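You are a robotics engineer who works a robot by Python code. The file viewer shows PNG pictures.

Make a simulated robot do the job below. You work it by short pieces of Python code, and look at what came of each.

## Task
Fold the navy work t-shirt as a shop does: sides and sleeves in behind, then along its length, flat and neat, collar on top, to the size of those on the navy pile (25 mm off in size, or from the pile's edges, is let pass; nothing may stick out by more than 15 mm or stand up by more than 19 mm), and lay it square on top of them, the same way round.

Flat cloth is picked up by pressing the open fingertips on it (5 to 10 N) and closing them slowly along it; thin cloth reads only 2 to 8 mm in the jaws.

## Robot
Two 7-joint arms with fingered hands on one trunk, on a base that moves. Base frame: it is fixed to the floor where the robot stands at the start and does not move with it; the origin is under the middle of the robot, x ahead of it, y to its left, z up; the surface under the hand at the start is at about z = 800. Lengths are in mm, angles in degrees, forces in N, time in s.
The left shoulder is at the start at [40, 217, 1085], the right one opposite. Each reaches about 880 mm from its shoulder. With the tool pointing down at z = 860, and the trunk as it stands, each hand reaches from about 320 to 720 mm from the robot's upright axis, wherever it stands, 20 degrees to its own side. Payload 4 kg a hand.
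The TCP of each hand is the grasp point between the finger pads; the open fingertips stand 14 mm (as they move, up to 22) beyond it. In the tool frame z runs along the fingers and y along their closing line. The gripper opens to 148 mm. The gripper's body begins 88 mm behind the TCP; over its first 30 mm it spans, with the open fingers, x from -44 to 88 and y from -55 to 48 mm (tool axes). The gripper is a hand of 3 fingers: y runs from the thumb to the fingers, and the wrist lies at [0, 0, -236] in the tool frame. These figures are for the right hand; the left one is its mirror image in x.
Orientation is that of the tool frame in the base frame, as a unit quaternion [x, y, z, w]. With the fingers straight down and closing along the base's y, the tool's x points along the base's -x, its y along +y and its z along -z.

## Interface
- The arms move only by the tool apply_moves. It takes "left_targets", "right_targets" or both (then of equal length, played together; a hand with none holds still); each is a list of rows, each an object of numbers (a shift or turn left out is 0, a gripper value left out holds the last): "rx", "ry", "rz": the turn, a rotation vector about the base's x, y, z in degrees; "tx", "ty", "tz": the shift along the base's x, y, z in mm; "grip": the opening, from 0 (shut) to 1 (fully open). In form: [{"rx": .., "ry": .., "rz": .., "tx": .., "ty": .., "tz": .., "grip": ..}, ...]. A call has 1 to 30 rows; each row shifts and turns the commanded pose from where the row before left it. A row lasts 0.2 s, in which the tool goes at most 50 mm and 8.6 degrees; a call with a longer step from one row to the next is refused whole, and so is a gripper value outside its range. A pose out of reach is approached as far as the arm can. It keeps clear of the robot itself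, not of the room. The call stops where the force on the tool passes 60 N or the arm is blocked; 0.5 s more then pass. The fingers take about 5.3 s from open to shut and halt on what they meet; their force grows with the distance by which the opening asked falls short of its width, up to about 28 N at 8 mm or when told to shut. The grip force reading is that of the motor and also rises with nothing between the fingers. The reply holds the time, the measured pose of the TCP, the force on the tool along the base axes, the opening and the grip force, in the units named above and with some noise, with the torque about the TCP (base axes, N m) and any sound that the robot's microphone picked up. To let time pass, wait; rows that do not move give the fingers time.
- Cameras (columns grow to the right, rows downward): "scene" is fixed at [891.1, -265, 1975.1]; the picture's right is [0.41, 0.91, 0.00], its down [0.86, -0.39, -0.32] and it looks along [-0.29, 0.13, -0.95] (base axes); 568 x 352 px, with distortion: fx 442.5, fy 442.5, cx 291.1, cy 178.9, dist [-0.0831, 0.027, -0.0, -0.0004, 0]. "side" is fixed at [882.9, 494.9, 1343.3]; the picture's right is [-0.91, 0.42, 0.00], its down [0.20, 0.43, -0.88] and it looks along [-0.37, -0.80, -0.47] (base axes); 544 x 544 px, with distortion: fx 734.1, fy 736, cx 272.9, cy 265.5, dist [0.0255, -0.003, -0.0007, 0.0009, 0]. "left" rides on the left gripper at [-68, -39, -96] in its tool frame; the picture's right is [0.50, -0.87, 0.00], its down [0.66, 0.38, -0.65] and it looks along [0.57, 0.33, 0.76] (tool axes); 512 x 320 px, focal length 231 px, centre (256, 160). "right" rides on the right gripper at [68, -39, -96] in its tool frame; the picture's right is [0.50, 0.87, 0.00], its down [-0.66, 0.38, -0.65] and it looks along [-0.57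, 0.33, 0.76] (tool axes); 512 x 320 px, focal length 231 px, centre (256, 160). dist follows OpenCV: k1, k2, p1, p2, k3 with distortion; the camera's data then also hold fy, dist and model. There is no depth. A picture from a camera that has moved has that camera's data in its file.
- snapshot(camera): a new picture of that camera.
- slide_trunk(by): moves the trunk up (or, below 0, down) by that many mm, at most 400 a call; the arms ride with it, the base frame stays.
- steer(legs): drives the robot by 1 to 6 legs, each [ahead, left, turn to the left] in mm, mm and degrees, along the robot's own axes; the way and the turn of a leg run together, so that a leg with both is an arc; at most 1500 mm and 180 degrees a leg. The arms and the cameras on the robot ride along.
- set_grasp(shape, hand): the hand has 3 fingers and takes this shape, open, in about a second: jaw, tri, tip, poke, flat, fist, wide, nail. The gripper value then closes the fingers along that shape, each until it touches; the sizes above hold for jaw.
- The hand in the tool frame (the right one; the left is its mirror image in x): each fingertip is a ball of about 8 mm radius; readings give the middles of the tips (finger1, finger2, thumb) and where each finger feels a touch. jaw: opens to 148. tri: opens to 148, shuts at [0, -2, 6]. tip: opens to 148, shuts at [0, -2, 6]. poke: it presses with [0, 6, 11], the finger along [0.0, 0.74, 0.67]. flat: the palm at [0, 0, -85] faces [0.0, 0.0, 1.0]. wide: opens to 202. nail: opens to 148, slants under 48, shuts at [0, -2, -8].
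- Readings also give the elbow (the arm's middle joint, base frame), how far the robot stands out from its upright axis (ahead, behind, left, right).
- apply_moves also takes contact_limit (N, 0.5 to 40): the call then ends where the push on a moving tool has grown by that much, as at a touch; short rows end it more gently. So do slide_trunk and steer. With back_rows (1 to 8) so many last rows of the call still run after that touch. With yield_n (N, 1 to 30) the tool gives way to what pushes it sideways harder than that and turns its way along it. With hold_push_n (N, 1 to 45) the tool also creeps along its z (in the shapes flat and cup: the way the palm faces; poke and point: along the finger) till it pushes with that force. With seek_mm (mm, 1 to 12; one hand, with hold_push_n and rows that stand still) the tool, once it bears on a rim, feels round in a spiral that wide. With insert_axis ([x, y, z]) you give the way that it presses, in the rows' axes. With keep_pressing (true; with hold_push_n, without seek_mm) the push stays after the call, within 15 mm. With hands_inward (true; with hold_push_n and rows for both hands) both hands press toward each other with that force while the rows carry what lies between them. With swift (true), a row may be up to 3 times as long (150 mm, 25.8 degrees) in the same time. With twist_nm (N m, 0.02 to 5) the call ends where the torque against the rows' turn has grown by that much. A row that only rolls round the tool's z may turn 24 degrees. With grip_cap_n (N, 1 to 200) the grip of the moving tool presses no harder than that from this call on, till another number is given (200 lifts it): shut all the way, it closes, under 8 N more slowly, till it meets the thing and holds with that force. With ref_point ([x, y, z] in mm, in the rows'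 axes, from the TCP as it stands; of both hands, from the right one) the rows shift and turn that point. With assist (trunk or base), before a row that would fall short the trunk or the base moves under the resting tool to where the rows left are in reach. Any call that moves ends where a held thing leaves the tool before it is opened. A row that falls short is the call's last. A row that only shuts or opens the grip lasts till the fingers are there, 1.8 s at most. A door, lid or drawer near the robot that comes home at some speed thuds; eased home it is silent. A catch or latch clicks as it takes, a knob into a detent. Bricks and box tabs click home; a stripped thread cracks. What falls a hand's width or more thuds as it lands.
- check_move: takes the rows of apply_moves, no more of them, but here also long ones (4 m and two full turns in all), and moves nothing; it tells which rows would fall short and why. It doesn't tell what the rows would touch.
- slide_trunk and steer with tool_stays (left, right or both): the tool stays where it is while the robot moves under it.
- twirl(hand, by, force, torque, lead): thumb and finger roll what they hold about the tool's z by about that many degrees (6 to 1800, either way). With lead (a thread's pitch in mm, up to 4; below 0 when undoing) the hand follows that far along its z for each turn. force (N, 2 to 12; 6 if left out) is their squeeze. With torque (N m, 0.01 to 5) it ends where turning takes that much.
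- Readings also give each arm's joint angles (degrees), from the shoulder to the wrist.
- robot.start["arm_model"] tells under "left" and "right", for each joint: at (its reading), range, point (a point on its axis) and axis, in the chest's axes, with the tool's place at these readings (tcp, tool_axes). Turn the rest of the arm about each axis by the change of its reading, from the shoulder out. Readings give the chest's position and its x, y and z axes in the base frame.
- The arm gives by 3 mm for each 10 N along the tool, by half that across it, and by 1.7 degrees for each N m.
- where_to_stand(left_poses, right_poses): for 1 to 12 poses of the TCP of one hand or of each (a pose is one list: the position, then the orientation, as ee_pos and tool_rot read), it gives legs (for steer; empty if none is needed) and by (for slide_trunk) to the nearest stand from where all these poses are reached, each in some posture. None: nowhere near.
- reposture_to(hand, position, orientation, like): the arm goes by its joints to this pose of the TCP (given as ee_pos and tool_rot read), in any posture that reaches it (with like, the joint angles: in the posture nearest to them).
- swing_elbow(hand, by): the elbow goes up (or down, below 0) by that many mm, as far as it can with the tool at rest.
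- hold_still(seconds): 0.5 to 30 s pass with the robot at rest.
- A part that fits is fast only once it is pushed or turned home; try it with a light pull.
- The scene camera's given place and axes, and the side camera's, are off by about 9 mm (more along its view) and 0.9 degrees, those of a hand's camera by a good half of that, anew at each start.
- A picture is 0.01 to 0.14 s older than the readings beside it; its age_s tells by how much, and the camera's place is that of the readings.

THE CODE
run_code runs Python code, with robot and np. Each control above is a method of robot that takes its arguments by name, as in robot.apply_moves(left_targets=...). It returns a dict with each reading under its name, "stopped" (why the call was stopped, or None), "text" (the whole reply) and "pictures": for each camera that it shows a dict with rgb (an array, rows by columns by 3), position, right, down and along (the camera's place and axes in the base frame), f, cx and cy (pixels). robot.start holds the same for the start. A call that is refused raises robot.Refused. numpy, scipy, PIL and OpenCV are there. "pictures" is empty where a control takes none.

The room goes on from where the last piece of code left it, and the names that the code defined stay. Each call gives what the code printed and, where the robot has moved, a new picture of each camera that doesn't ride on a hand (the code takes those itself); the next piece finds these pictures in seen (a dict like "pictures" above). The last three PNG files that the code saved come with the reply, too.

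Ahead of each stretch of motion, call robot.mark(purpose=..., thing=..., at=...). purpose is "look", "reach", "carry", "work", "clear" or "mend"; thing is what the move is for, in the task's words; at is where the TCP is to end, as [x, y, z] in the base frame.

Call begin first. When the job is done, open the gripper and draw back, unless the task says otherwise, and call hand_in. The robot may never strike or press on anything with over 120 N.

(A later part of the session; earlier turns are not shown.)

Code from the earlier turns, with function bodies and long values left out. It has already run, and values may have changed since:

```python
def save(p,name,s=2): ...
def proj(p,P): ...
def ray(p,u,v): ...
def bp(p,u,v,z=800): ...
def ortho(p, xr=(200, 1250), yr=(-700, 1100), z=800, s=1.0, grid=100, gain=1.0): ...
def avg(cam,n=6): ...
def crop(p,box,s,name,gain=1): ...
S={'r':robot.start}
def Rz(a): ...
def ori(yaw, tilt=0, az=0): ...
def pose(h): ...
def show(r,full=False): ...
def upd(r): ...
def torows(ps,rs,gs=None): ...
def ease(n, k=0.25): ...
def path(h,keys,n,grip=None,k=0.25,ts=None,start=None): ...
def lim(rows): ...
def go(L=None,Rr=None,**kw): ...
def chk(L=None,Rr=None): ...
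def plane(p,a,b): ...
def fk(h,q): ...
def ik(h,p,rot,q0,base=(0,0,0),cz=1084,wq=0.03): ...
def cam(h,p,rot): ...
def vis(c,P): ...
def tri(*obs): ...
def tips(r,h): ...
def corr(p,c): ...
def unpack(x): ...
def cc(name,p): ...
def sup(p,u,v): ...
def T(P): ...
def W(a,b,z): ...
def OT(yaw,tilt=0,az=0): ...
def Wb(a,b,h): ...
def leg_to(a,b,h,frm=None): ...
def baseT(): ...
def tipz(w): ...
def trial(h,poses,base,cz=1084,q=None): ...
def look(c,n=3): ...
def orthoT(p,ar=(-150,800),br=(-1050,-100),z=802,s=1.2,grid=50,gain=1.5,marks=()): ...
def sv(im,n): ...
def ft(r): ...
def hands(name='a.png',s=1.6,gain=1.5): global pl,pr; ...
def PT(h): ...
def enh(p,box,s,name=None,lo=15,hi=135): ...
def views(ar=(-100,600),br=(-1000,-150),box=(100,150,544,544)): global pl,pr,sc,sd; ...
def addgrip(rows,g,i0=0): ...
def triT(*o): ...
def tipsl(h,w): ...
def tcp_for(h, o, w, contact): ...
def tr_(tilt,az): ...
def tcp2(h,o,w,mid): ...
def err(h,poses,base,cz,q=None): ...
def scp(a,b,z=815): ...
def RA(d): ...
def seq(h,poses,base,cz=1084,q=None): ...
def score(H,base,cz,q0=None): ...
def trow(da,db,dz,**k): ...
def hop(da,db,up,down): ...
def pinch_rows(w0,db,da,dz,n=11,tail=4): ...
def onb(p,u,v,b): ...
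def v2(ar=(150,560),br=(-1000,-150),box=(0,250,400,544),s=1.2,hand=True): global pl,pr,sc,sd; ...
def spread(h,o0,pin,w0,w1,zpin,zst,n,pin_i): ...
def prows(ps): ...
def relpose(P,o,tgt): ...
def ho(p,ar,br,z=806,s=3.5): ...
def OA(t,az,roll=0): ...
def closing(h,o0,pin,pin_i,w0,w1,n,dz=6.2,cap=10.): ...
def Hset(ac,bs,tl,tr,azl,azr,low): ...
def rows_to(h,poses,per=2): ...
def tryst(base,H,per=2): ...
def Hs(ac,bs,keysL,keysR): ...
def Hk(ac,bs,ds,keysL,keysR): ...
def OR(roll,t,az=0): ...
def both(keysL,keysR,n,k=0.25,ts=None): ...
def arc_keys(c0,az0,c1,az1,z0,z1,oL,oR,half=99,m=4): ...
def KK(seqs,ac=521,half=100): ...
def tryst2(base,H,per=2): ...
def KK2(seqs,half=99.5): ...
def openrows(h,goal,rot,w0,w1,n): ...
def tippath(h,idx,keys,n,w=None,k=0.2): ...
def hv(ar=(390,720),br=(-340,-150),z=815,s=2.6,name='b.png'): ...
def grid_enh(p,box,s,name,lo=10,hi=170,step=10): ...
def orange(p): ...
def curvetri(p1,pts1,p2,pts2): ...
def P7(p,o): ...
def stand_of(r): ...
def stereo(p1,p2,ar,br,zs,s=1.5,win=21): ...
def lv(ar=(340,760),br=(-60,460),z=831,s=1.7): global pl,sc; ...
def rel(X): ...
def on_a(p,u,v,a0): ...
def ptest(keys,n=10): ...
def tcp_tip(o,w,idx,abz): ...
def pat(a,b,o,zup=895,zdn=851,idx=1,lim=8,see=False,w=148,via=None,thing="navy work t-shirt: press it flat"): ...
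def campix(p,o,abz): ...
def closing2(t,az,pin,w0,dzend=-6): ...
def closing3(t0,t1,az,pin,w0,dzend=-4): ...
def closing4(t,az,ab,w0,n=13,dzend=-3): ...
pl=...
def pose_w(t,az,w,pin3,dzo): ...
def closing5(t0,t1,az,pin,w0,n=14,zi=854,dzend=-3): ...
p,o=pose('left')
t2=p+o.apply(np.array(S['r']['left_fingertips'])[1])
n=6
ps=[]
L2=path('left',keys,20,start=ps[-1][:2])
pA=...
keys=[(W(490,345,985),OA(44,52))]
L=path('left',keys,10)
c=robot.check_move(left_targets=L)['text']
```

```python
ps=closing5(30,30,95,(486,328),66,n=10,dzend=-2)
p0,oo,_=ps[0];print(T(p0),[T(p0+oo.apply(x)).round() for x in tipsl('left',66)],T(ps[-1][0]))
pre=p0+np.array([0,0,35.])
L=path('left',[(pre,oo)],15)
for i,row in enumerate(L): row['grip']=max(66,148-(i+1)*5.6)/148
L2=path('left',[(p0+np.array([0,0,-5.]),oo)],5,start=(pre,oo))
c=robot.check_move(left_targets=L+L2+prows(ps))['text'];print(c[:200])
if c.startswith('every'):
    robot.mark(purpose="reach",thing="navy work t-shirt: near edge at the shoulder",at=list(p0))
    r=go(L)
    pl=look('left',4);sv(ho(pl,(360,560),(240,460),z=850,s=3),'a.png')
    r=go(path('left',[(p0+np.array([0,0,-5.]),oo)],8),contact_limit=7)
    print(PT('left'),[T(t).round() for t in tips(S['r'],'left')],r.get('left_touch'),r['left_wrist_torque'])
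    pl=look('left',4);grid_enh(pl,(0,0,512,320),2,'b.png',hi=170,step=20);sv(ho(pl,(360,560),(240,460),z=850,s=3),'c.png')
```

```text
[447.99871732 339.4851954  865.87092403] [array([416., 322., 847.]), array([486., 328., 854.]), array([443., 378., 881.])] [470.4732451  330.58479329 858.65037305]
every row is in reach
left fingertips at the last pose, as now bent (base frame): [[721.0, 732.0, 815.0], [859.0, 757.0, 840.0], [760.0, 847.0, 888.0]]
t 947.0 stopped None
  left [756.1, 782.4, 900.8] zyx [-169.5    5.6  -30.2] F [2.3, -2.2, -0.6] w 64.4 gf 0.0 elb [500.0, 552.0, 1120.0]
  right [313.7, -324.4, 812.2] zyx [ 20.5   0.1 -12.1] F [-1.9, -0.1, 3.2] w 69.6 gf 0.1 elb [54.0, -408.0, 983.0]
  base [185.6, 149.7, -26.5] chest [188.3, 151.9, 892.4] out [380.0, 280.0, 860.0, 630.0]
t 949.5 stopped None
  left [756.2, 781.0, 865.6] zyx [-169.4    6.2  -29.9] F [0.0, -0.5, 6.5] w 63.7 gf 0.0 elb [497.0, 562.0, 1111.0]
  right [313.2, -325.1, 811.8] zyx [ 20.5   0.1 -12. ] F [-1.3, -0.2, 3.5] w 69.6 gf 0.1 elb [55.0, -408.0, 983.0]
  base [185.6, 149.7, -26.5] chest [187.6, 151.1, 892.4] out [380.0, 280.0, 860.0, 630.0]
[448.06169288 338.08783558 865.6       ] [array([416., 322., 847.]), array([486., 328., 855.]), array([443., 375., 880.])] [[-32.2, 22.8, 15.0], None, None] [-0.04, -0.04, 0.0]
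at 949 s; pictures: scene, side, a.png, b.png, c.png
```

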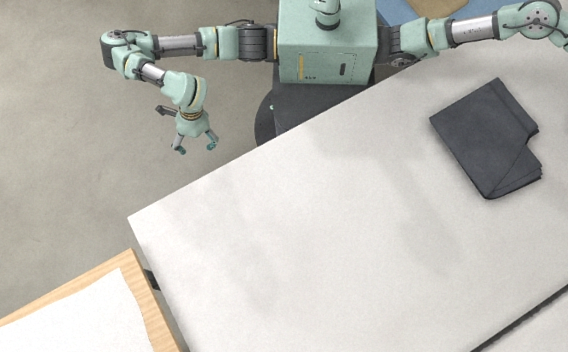

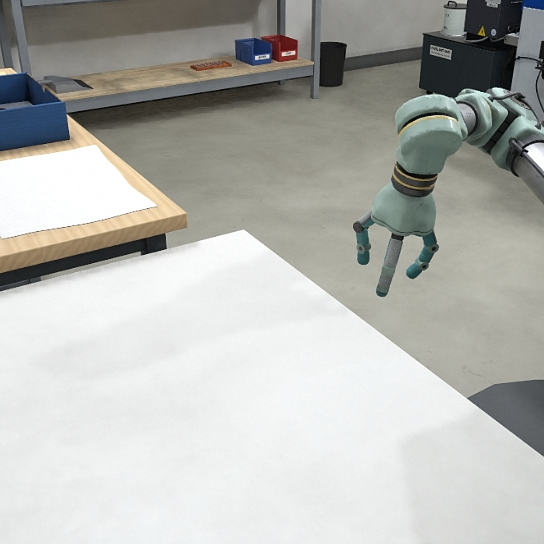

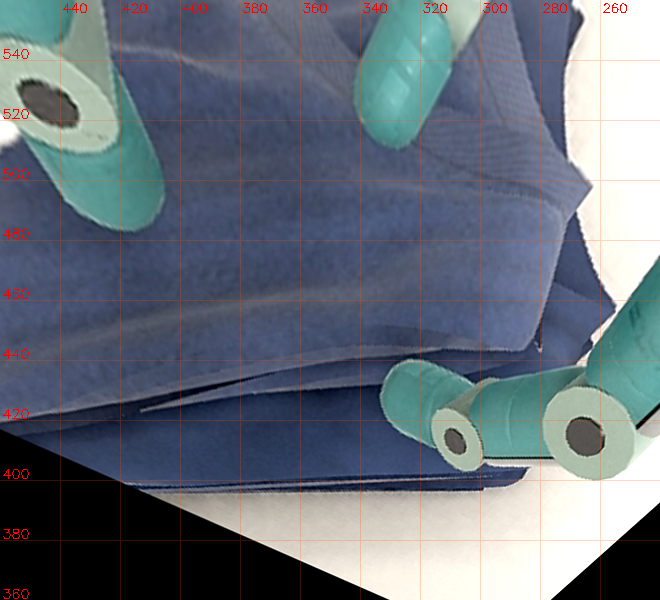

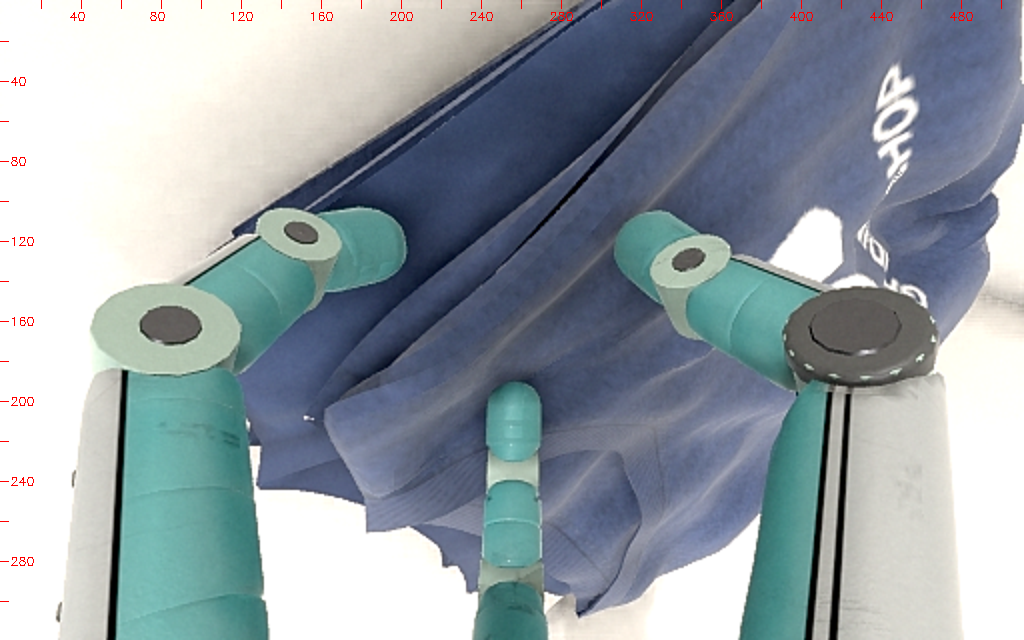

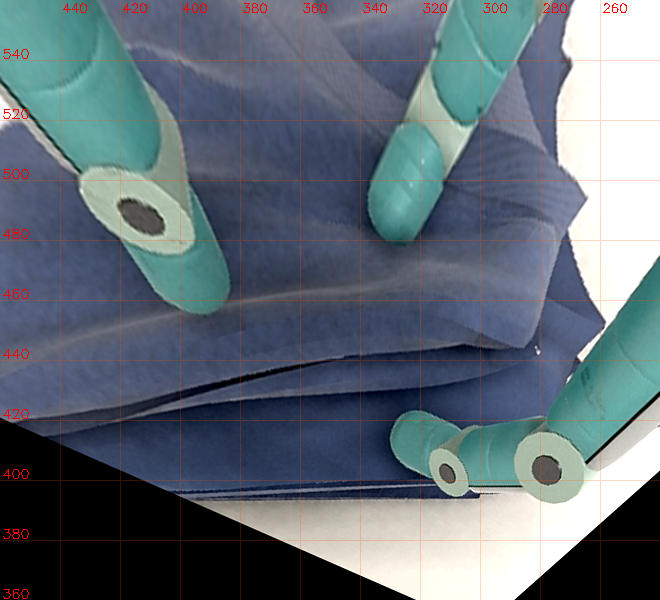

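```python
robot.mark(purpose="work",thing="navy work t-shirt: pinch the near edge",at=list(ps[-1][0]))
L=prows(ps)+[dict(grip=0.05),dict(grip=0.0),dict(grip=0.0)]
r=go(L)
print(PT('left'),[T(t).round() for t in tips(S['r'],'left')],r.get('left_touch'),r['left_fingertips'])
pl=look('left',4);grid_enh(pl,(0,0,512,320),2,'b.png',hi=170,step=20);sv(ho(pl,(380,620),(240,500),z=850,s=3),'c.png')
```

```text
t 952.6 stopped None
  left [778.6, 775.1, 856.1] zyx [-169.5   10.1  -30.1] F [-2.9, 1.3, 3.7] w 18.8 gf 27.6 elb [503.0, 563.0, 1106.0]
  right [313.3, -324.8, 812.0] zyx [ 20.5   0.1 -12. ] F [-1.1, -0.4, 4.0] w 69.6 gf 0.0 elb [55.0, -408.0, 983.0]
  base [185.6, 149.7, -26.5] chest [187.6, 151.5, 892.4] out [380.0, 280.0, 850.0, 630.0]
[469.78289687 330.04051942 856.1       ] [array([462., 327., 853.]), array([478., 330., 857.]), array([468., 342., 859.])] None [[-8.7, 3.1, 0.4], [8.1, 0.7, 0.5], [-0.6, -12.1, 3.0]]
at 953 s; pictures: scene, side, b.png, c.png
```

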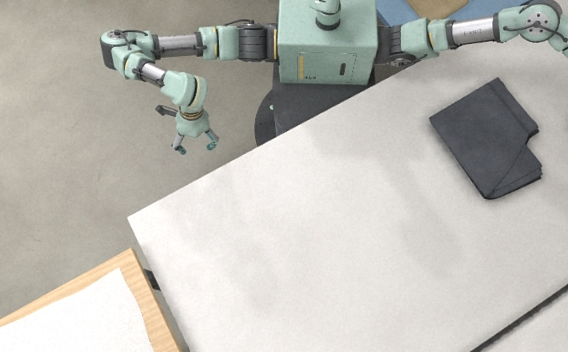

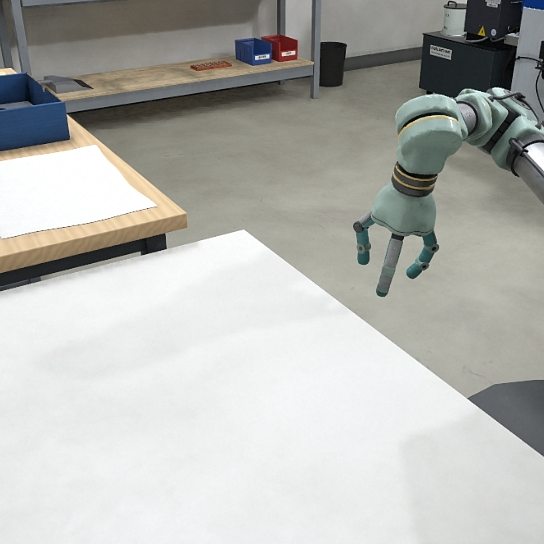

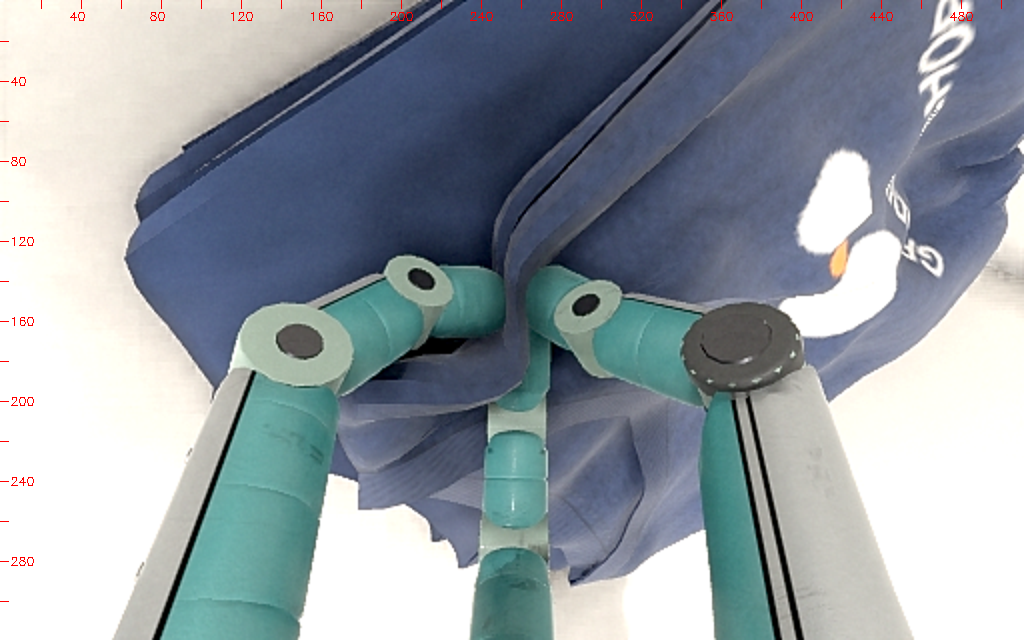

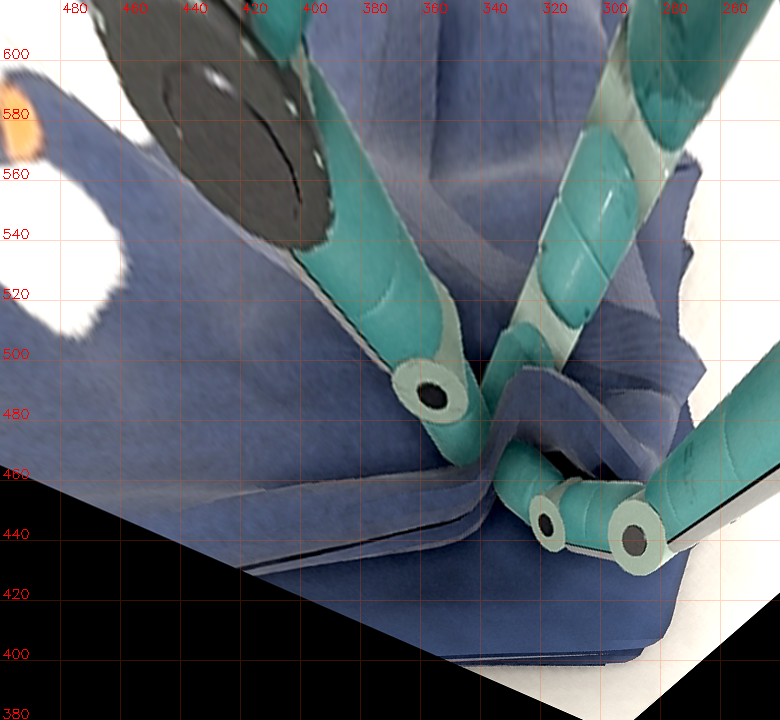

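```python
keys=[(W(464,331,864),OR(0,30,95)),(W(432,333,863),OA(30,92))]
L=path('left',keys,11,grip=0.0)
c=robot.check_move(left_targets=L)['text'];print(c[:100])
if c.startswith('every'):
    robot.mark(purpose="carry",thing="navy work t-shirt: square the collar end on the pile",at=list(keys[-1][0]))
    r=go(L)
    print(PT('left'),r['left_fingertips'])
    pl=look('left',4);grid_enh(pl,(0,0,512,320),2,'b.png',hi=170,step=20);sv(ho(pl,(360,700),(220,620),z=852,s=2.2),'c.png')
```

```text
every row is in reach
left fingertips at the last pose, as now bent (base frame): [[733.0, 772.0, 85
t 955.3 stopped None
  left [742.7, 775.0, 860.8] zyx [-1.724e+02  1.000e-01 -2.980e+01] F [1.7, 0.5, 0.3] w 18.2 gf 27.7 elb [499.0, 558.0, 1114.0]
  right [313.8, -324.4, 812.2] zyx [ 20.5   0.1 -12.1] F [-1.8, -0.3, 3.3] w 69.6 gf 0.1 elb [54.0, -408.0, 983.0]
  base [185.7, 149.7, -26.5] chest [188.5, 151.9, 892.4] out [380.0, 280.0, 840.0, 630.0]
[434.04285193 333.42713838 860.8       ] [[-8.7, 3.1, 0.4], [8.1, 0.7, 0.5], [0.2, -11.5, 3.4]]
at 955 s; pictures: scene, side, b.png, c.png
```

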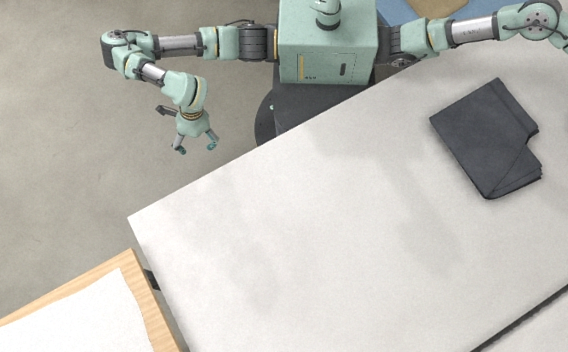

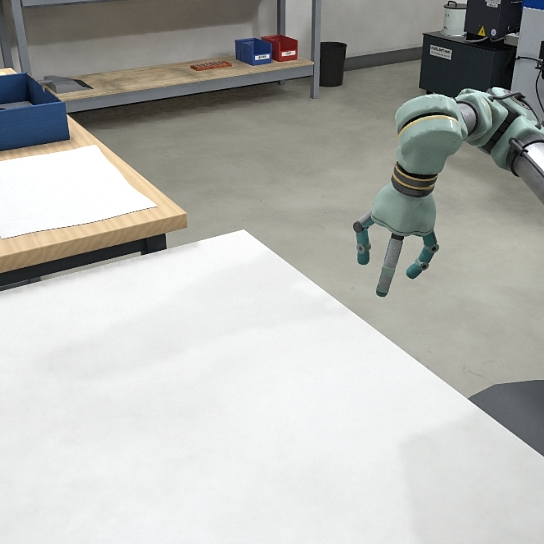

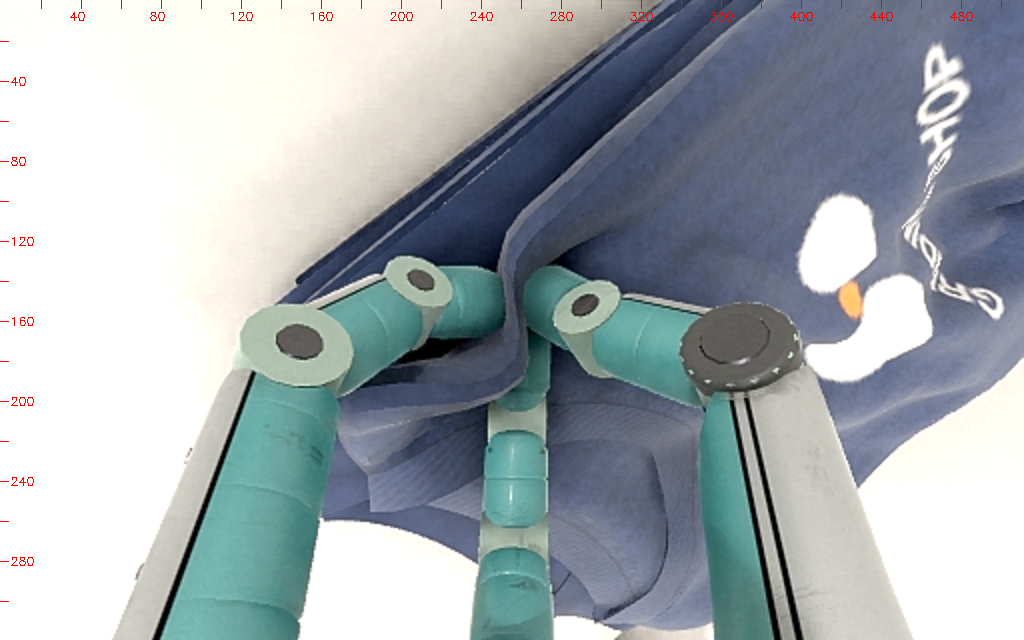

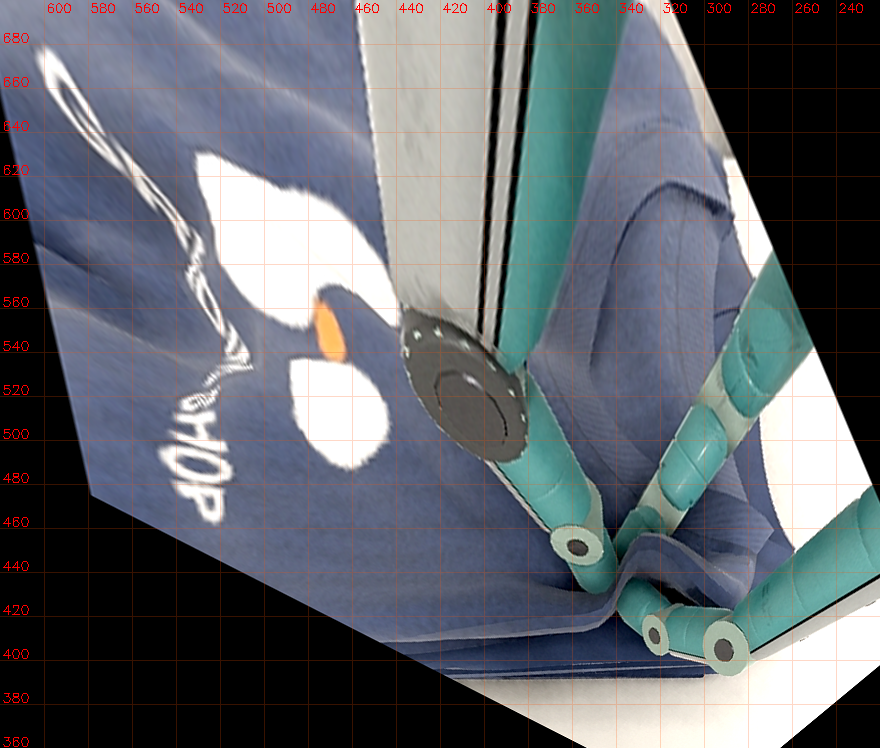

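```python
def open_inner(w1,n,dz=3,o=None):
    p,o0=pose('left');f0=np.array(S['r']['left_fingertips'])[1];w0=S['r']['left_gripper_width'];t2=p+o0.apply(f0);ps=[]
    for i in range(n+1):
        f=i/n;w=w0+(w1-w0)*f
        ps.append((t2+np.array([0,0,dz*f])-o0.apply(tipsl('left',w)[1]+(1-f)*(f0-tipsl('left',w0)[1])),o0,w/148))
    return ps
ps=open_inner(62,8)
L=prows(ps)
keys=[(ps[-1][0]+np.array([0,0,50.]),ps[-1][1]),(W(440,440,995),OA(44,55))]
L2=path('left',keys,17,start=ps[-1][:2])
for i,row in enumerate(L2): row['grip']=min(148,62+max(0,i-2)*6.2)/148
c=robot.check_move(left_targets=L+L2)['text'];print(c[:100])
if c.startswith('every'):
    robot.mark(purpose="clear",thing="navy work t-shirt",at=list(keys[-1][0]))
    r=go(L+L2)
    lv(ar=(340,740),br=(180,660),z=855,s=2)
    pA=pl;print(T(pA['position']))
```

```text
every row is in reach
left fingertips at the last pose, as now bent (base frame): [[729.0, 885.0, 99
t 960.7 stopped None
  left [737.4, 881.1, 994.9] zyx [ 1.508e+02 -1.000e-01 -4.390e+01] F [-0.5, 0.9, 0.7] w 147.8 gf 0.1 elb [418.0, 599.0, 1120.0]
  right [313.6, -324.3, 812.3] zyx [ 20.5   0.1 -12.1] F [-2.0, -0.6, 3.5] w 69.6 gf 0.1 elb [55.0, -408.0, 983.0]
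  base [185.6, 149.7, -26.5] chest [187.8, 152.2, 892.8] out [380.0, 280.0, 970.0, 630.0]
[ 361.10323042  450.44402096 1090.60511095]
at 961 s; pictures: scene, side, b.png, a.png, c.png
```

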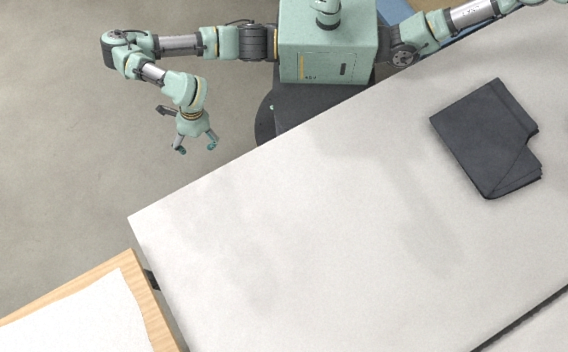

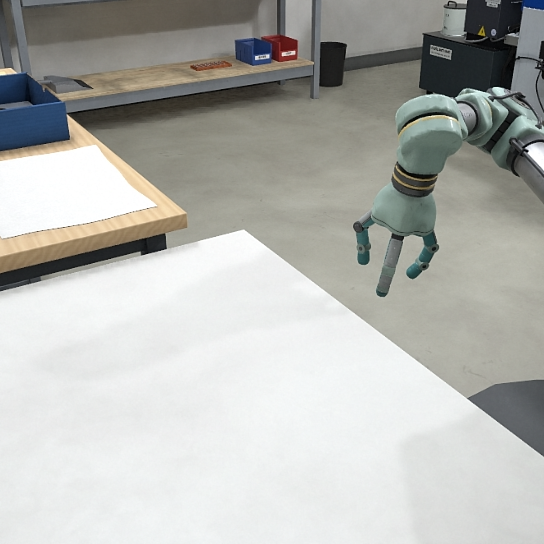

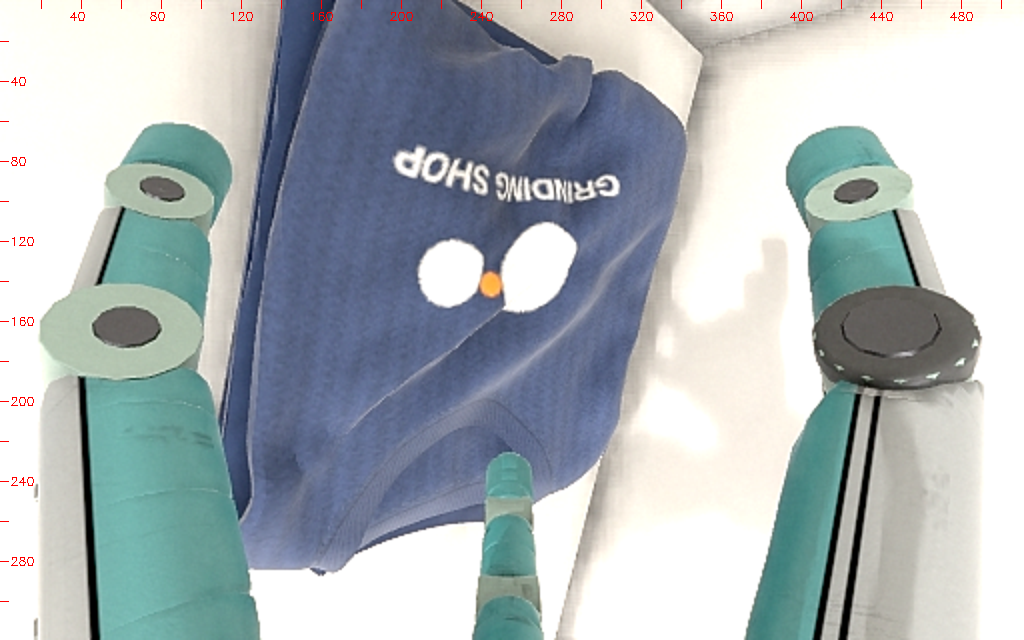

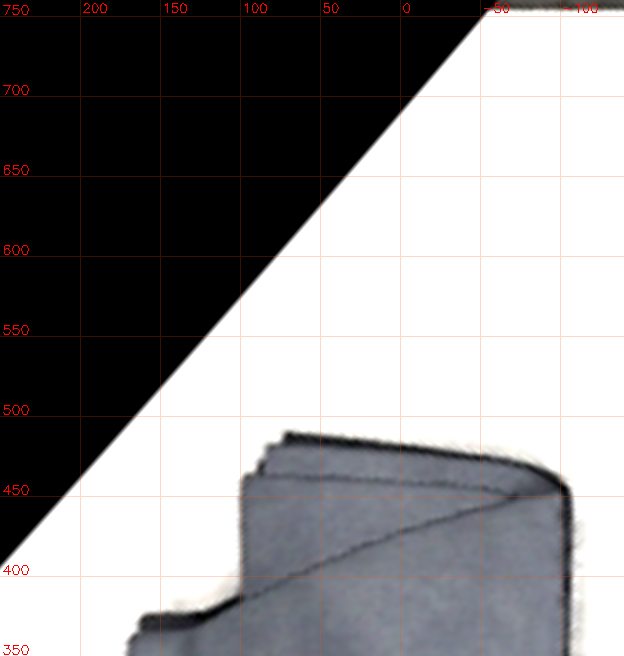

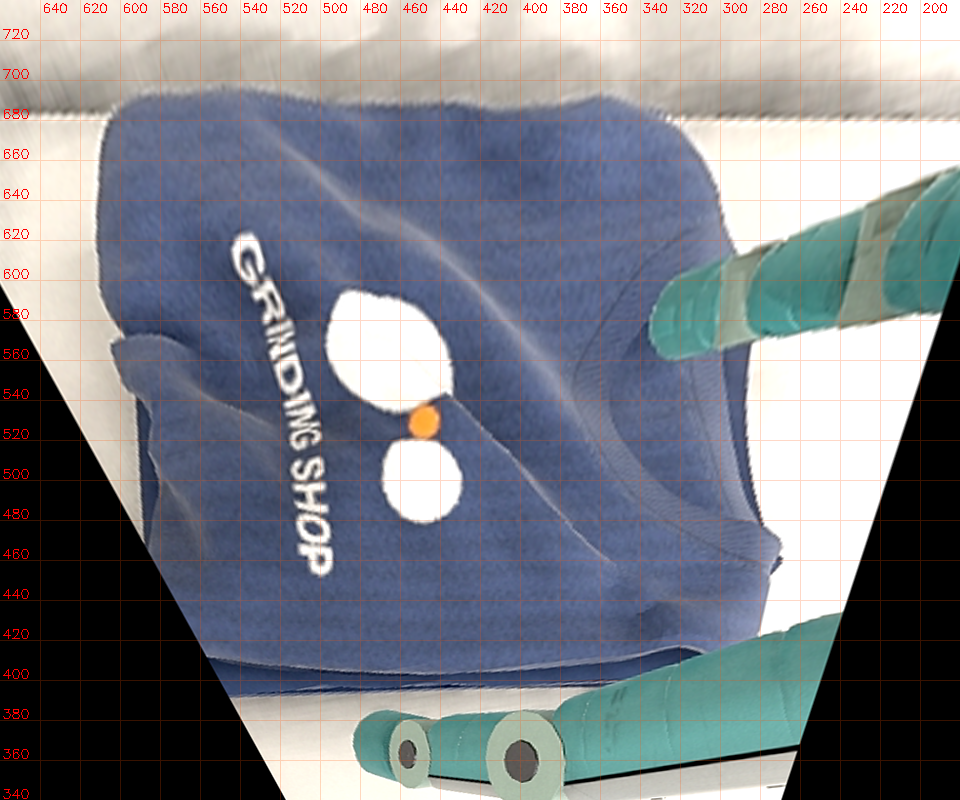

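```python
for t,az in [(44,62),(46,62),(48,62),(50,62),(52,62)]:
    ps=closing5(t,t-2,az,(462,540),72,n=11,dzend=-2)
    p0,oo,_=ps[0];pre=p0+W(-3,-4,40)-W(0,0,0);opre=OA(t+4,az)
    L=path('left',[(pre,opre)],14)
    for i,row in enumerate(L): row['grip']=max(72,148-(i+1)*5.6)/148
    L2=path('left',[(p0+np.array([0,0,-5.]),oo)],5,start=(pre,opre))
    c=robot.check_move(left_targets=L+L2+prows(ps))['text'];print(t,az,T(p0).round(),[T(p0+oo.apply(x)).round() for x in tipsl('left',72)],c[:80])
    if c.startswith('every'): break
if c.startswith('every'):
    robot.mark(purpose="reach",thing="navy work t-shirt: near corner of the fold",at=list(p0))
    r=go(L)
    pl=look('left',4);grid_enh(pl,(0,0,512,320),2,'b.png',hi=170,step=20);sv(ho(pl,(360,640),(440,660),z=852,s=3),'c.png');pB=pl;print(T(pB['position']))
```

```text
44 62 [432. 569. 870.] [array([395., 576., 847.]), array([462., 540., 854.]), array([447., 602., 896.])] every row is in reach
left fingertips at the last pose, as now bent (base frame)
t 964.1 stopped None
  left [715.2, 1005.4, 909.6] zyx [157.3  -0.2 -47.6] F [-0.5, 0.5, 1.0] w 64.4 gf 0.2 elb [463.0, 639.0, 1024.0]
  right [313.8, -324.1, 812.3] zyx [ 20.5   0.1 -12.1] F [-2.0, 0.3, 3.6] w 69.6 gf 0.0 elb [55.0, -408.0, 983.0]
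  base [185.6, 149.7, -26.5] chest [188.0, 152.5, 892.8] out [380.0, 280.0, 1040.0, 630.0]
[ 347.46768412  561.83352311 1002.89455894]
at 964 s; pictures: scene, side, b.png, c.png
```

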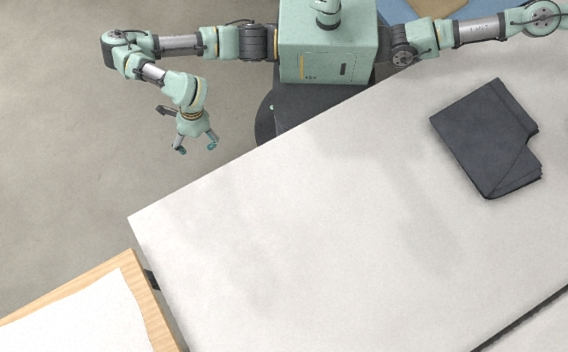

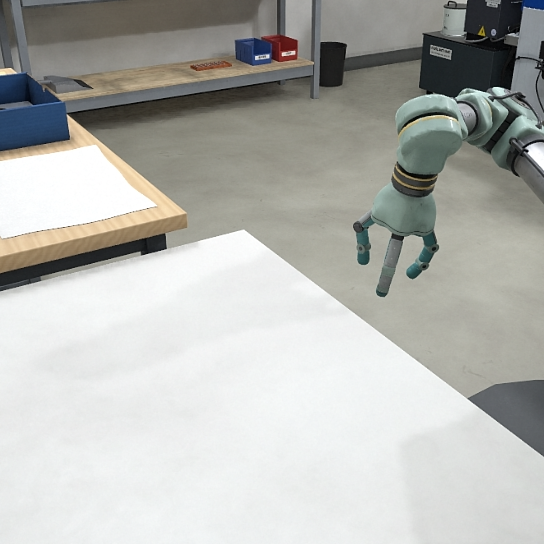

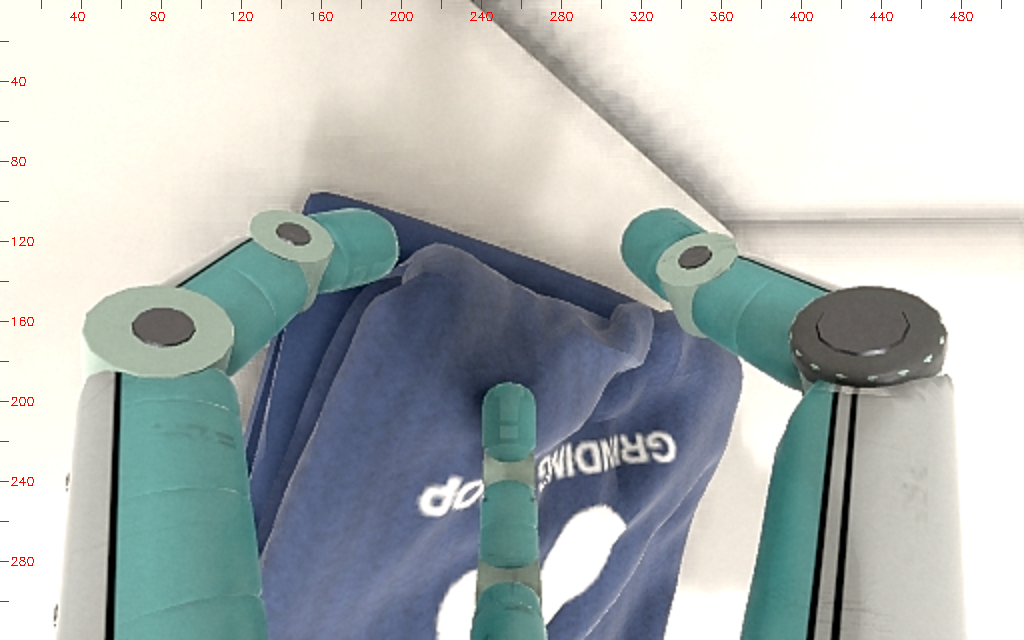

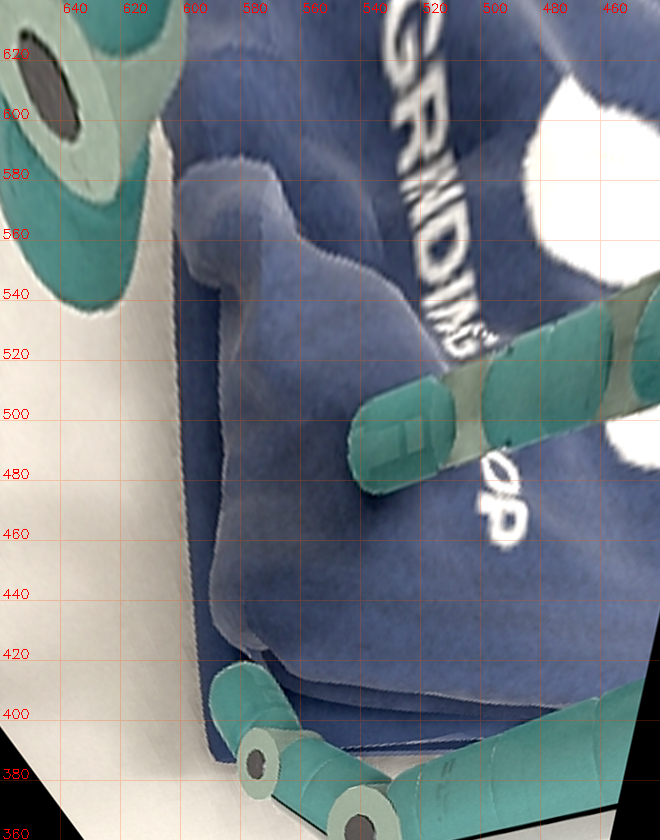

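```python
r=go(path('left',[(p0+np.array([0,0,-4.]),oo)],8,grip=72/148),contact_limit=7)
print(PT('left'),[T(t).round() for t in tips(S['r'],'left')],r.get('left_touch'),r['left_wrist_torque'])
pl=look('left',4);sv(ho(pl,(360,640),(440,660),z=852,s=3),'a.png')
tt=[T(t) for t in tips(S['r'],'left')]
if tt[0][2]<851 and tt[1][2]<859:
    robot.mark(purpose="work",thing="navy work t-shirt: pinch the near corner of the fold",at=list(ps[-1][0]))
    r=go(prows(ps)+[dict(grip=0.05),dict(grip=0.0),dict(grip=0.0)])
    print(PT('left'),[T(t).round() for t in tips(S['r'],'left')],r.get('left_touch'),r['left_fingertips'])
    pl=look('left',4);grid_enh(pl,(0,0,512,320),2,'b.png',hi=170,step=20);sv(ho(pl,(360,640),(440,660),z=852,s=3),'c.png')
```

```text
t 966.8 stopped None
  left [717.5, 1008.7, 870.7] zyx [157.9   5.7 -44.6] F [-0.4, 0.6, 6.4] w 71.9 gf 0.1 elb [464.0, 648.0, 999.0]
  right [313.4, -324.8, 811.9] zyx [ 20.5   0.1 -12. ] F [-1.6, 0.1, 3.6] w 69.6 gf 0.0 elb [55.0, -408.0, 983.0]
  base [185.6, 149.7, -26.5] chest [187.3, 151.7, 892.9] out [380.0, 280.0, 1050.0, 630.0]
[431.65588762 568.46975665 870.7       ] [array([395., 576., 848.]), array([462., 542., 857.]), array([446., 601., 897.])] [[-35.9, 25.5, 15.2], None, None] [-0.18, -0.14, -0.03]
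t 970.1 stopped None
  left [736.2, 991.7, 857.9] zyx [157.6  10.  -42.5] F [-2.7, 1.5, 3.5] w 22.4 gf 28.0 elb [461.0, 650.0, 997.0]
  right [313.5, -324.5, 812.2] zyx [ 20.5   0.1 -12.1] F [-1.8, 0.3, 3.1] w 69.6 gf 0.1 elb [55.0, -408.0, 983.0]
  base [185.6, 149.7, -26.5] chest [187.3, 152.1, 892.8] out [380.0, 280.0, 1020.0, 630.0]
[448.61668879 549.73419624 857.9       ] [array([440., 554., 852.]), array([454., 547., 860.]), array([452., 560., 865.])] None [[-10.4, 2.9, 2.3], [6.5, -0.6, -0.2], [-0.6, -13.2, 2.1]]
at 971 s; pictures: scene, side, a.png, b.png, c.png
```

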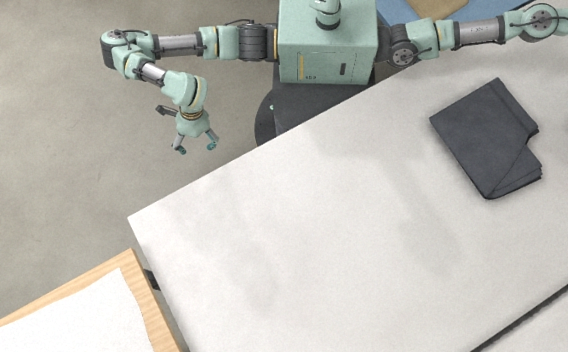

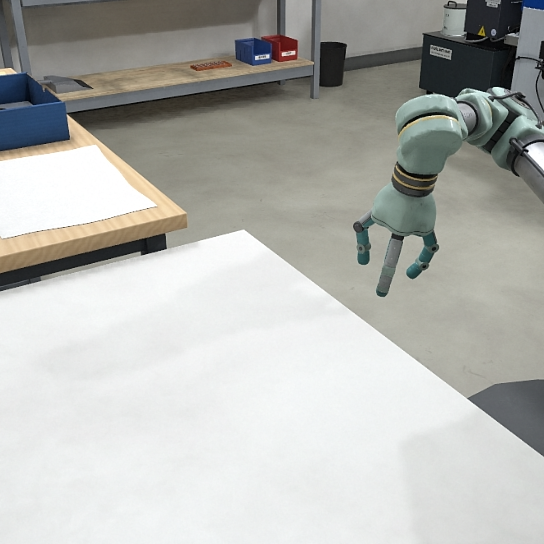

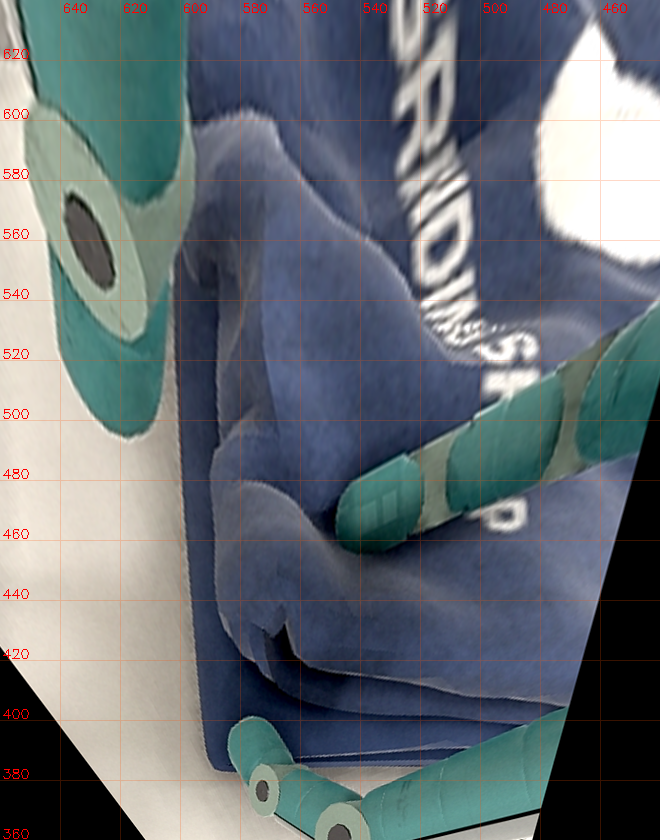

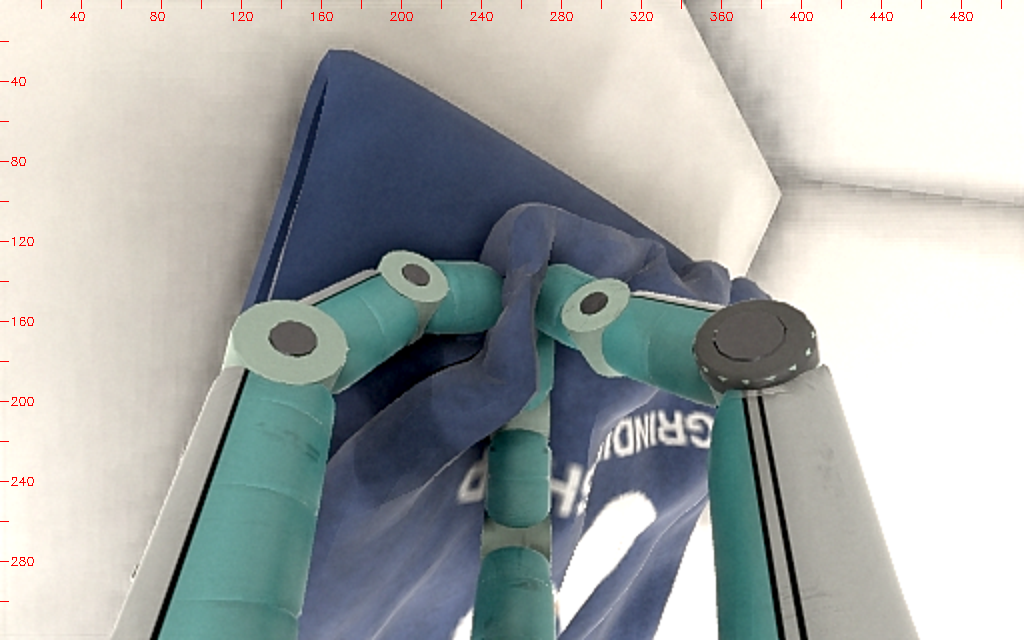

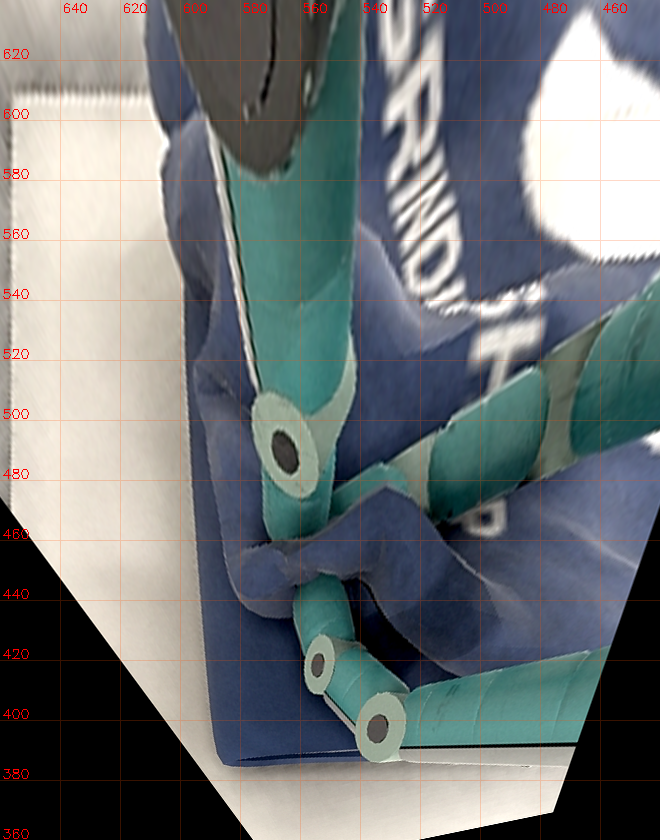

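```python
keys=[(W(445,551,865),OA(43,62)),(W(423,559,865),OA(43,62))]
L=path('left',keys,9,grip=0.0)
c=robot.check_move(left_targets=L)['text'];print(c[:100])
if c.startswith('every'):
    robot.mark(purpose="carry",thing="navy work t-shirt: near corner of the fold onto the pile's corner",at=list(keys[-1][0]))
    r=go(L)
    print(PT('left'),r['left_fingertips'])
    pl=look('left',4);grid_enh(pl,(0,0,512,320),2,'b.png',hi=170,step=20);sv(ho(pl,(360,700),(440,660),z=855,s=2.5),'c.png')
```

```text
every row is in reach
left fingertips at the last pose, as now bent (base frame): [[702.0, 1001.0, 8
t 975.0 stopped None
  left [712.2, 997.9, 862.4] zyx [157.7   0.4 -42.8] F [2.0, -0.7, 0.8] w 22.1 gf 27.6 elb [459.0, 646.0, 1010.0]
  right [313.8, -324.2, 812.3] zyx [ 20.5   0.1 -12.1] F [-2.1, 0.1, 3.1] w 69.6 gf 0.0 elb [55.0, -408.0, 983.0]
  base [185.7, 149.7, -26.5] chest [188.1, 152.3, 892.8] out [380.0, 280.0, 1020.0, 630.0]
[425.33217865 558.23546601 862.4       ] [[-10.3, 4.0, 1.9], [6.5, -0.6, -0.2], [-0.6, -13.2, 2.1]]
at 975 s; pictures: scene, side, b.png, c.png
```

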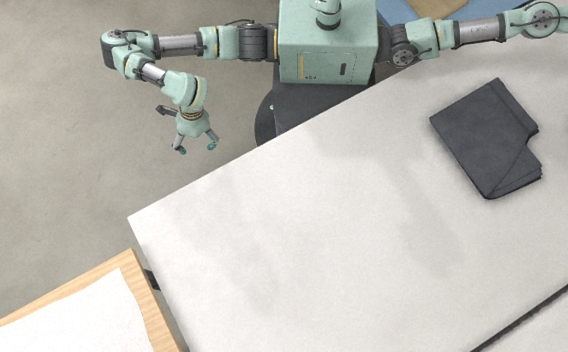

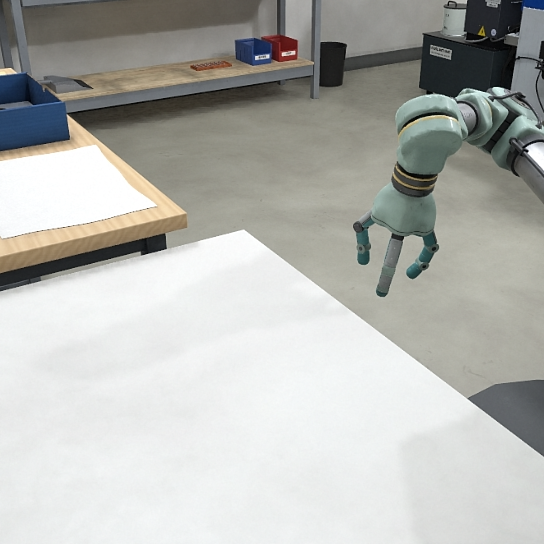

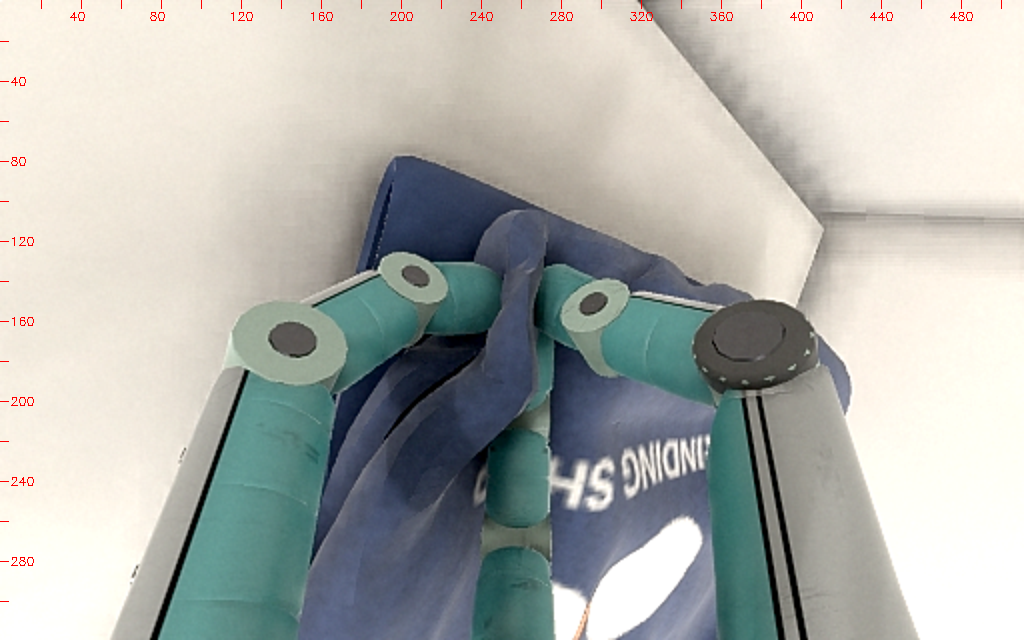

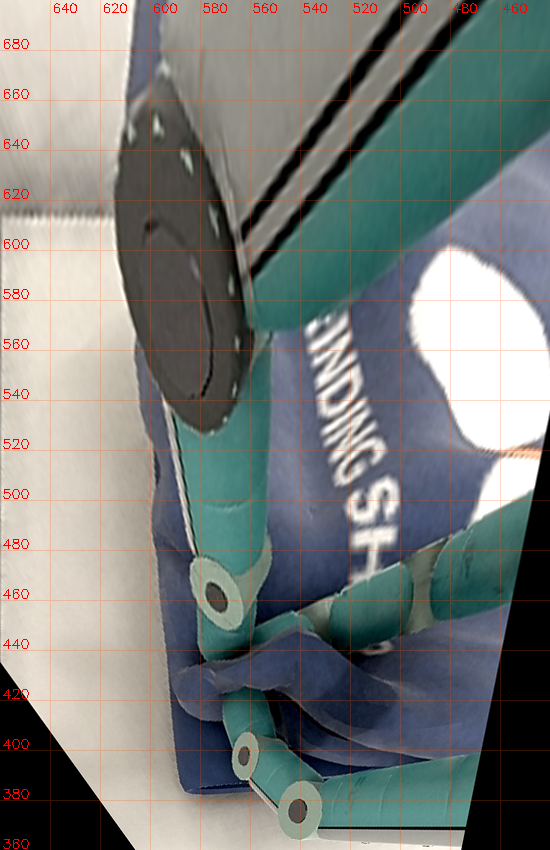

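```python
ps=open_inner(62,8)
L=prows(ps)
keys=[(ps[-1][0]+W(-2,-4,48)-W(0,0,0),OA(50,60)),(W(470,480,995),OA(52,48))]
L2=path('left',keys,17,start=ps[-1][:2])
for i,row in enumerate(L2): row['grip']=min(148,62+max(0,i-2)*6.2)/148
c=robot.check_move(left_targets=L+L2)['text'];print(c[:200])
if c.startswith('every'):
    robot.mark(purpose="clear",thing="navy work t-shirt",at=list(keys[-1][0]))
    r=go(L+L2)
    lv(ar=(340,740),br=(180,660),z=855,s=2)
    pA=pl;print(T(pA['position']))
```

```text
every row is in reach
left fingertips at the last pose, as now bent (base frame): [[754.0, 929.0, 991.0], [769.0, 920.0, 995.0], [769.0, 932.0, 1004.0]]
t 980.7 stopped None
  left [763.1, 924.4, 995.4] zyx [143.5  -0.4 -52.2] F [-0.7, 0.9, -0.4] w 147.5 gf 0.1 elb [423.0, 621.0, 1087.0]
  right [313.7, -324.2, 812.4] zyx [ 20.5   0.1 -12.1] F [-1.1, 0.0, 2.8] w 69.6 gf 0.0 elb [55.0, -408.0, 983.0]
  base [185.6, 149.7, -26.5] chest [187.9, 152.3, 892.5] out [380.0, 280.0, 1010.0, 630.0]
[ 383.98426808  490.32288121 1085.32765441]
at 981 s; pictures: scene, side, b.png, a.png, c.png
```

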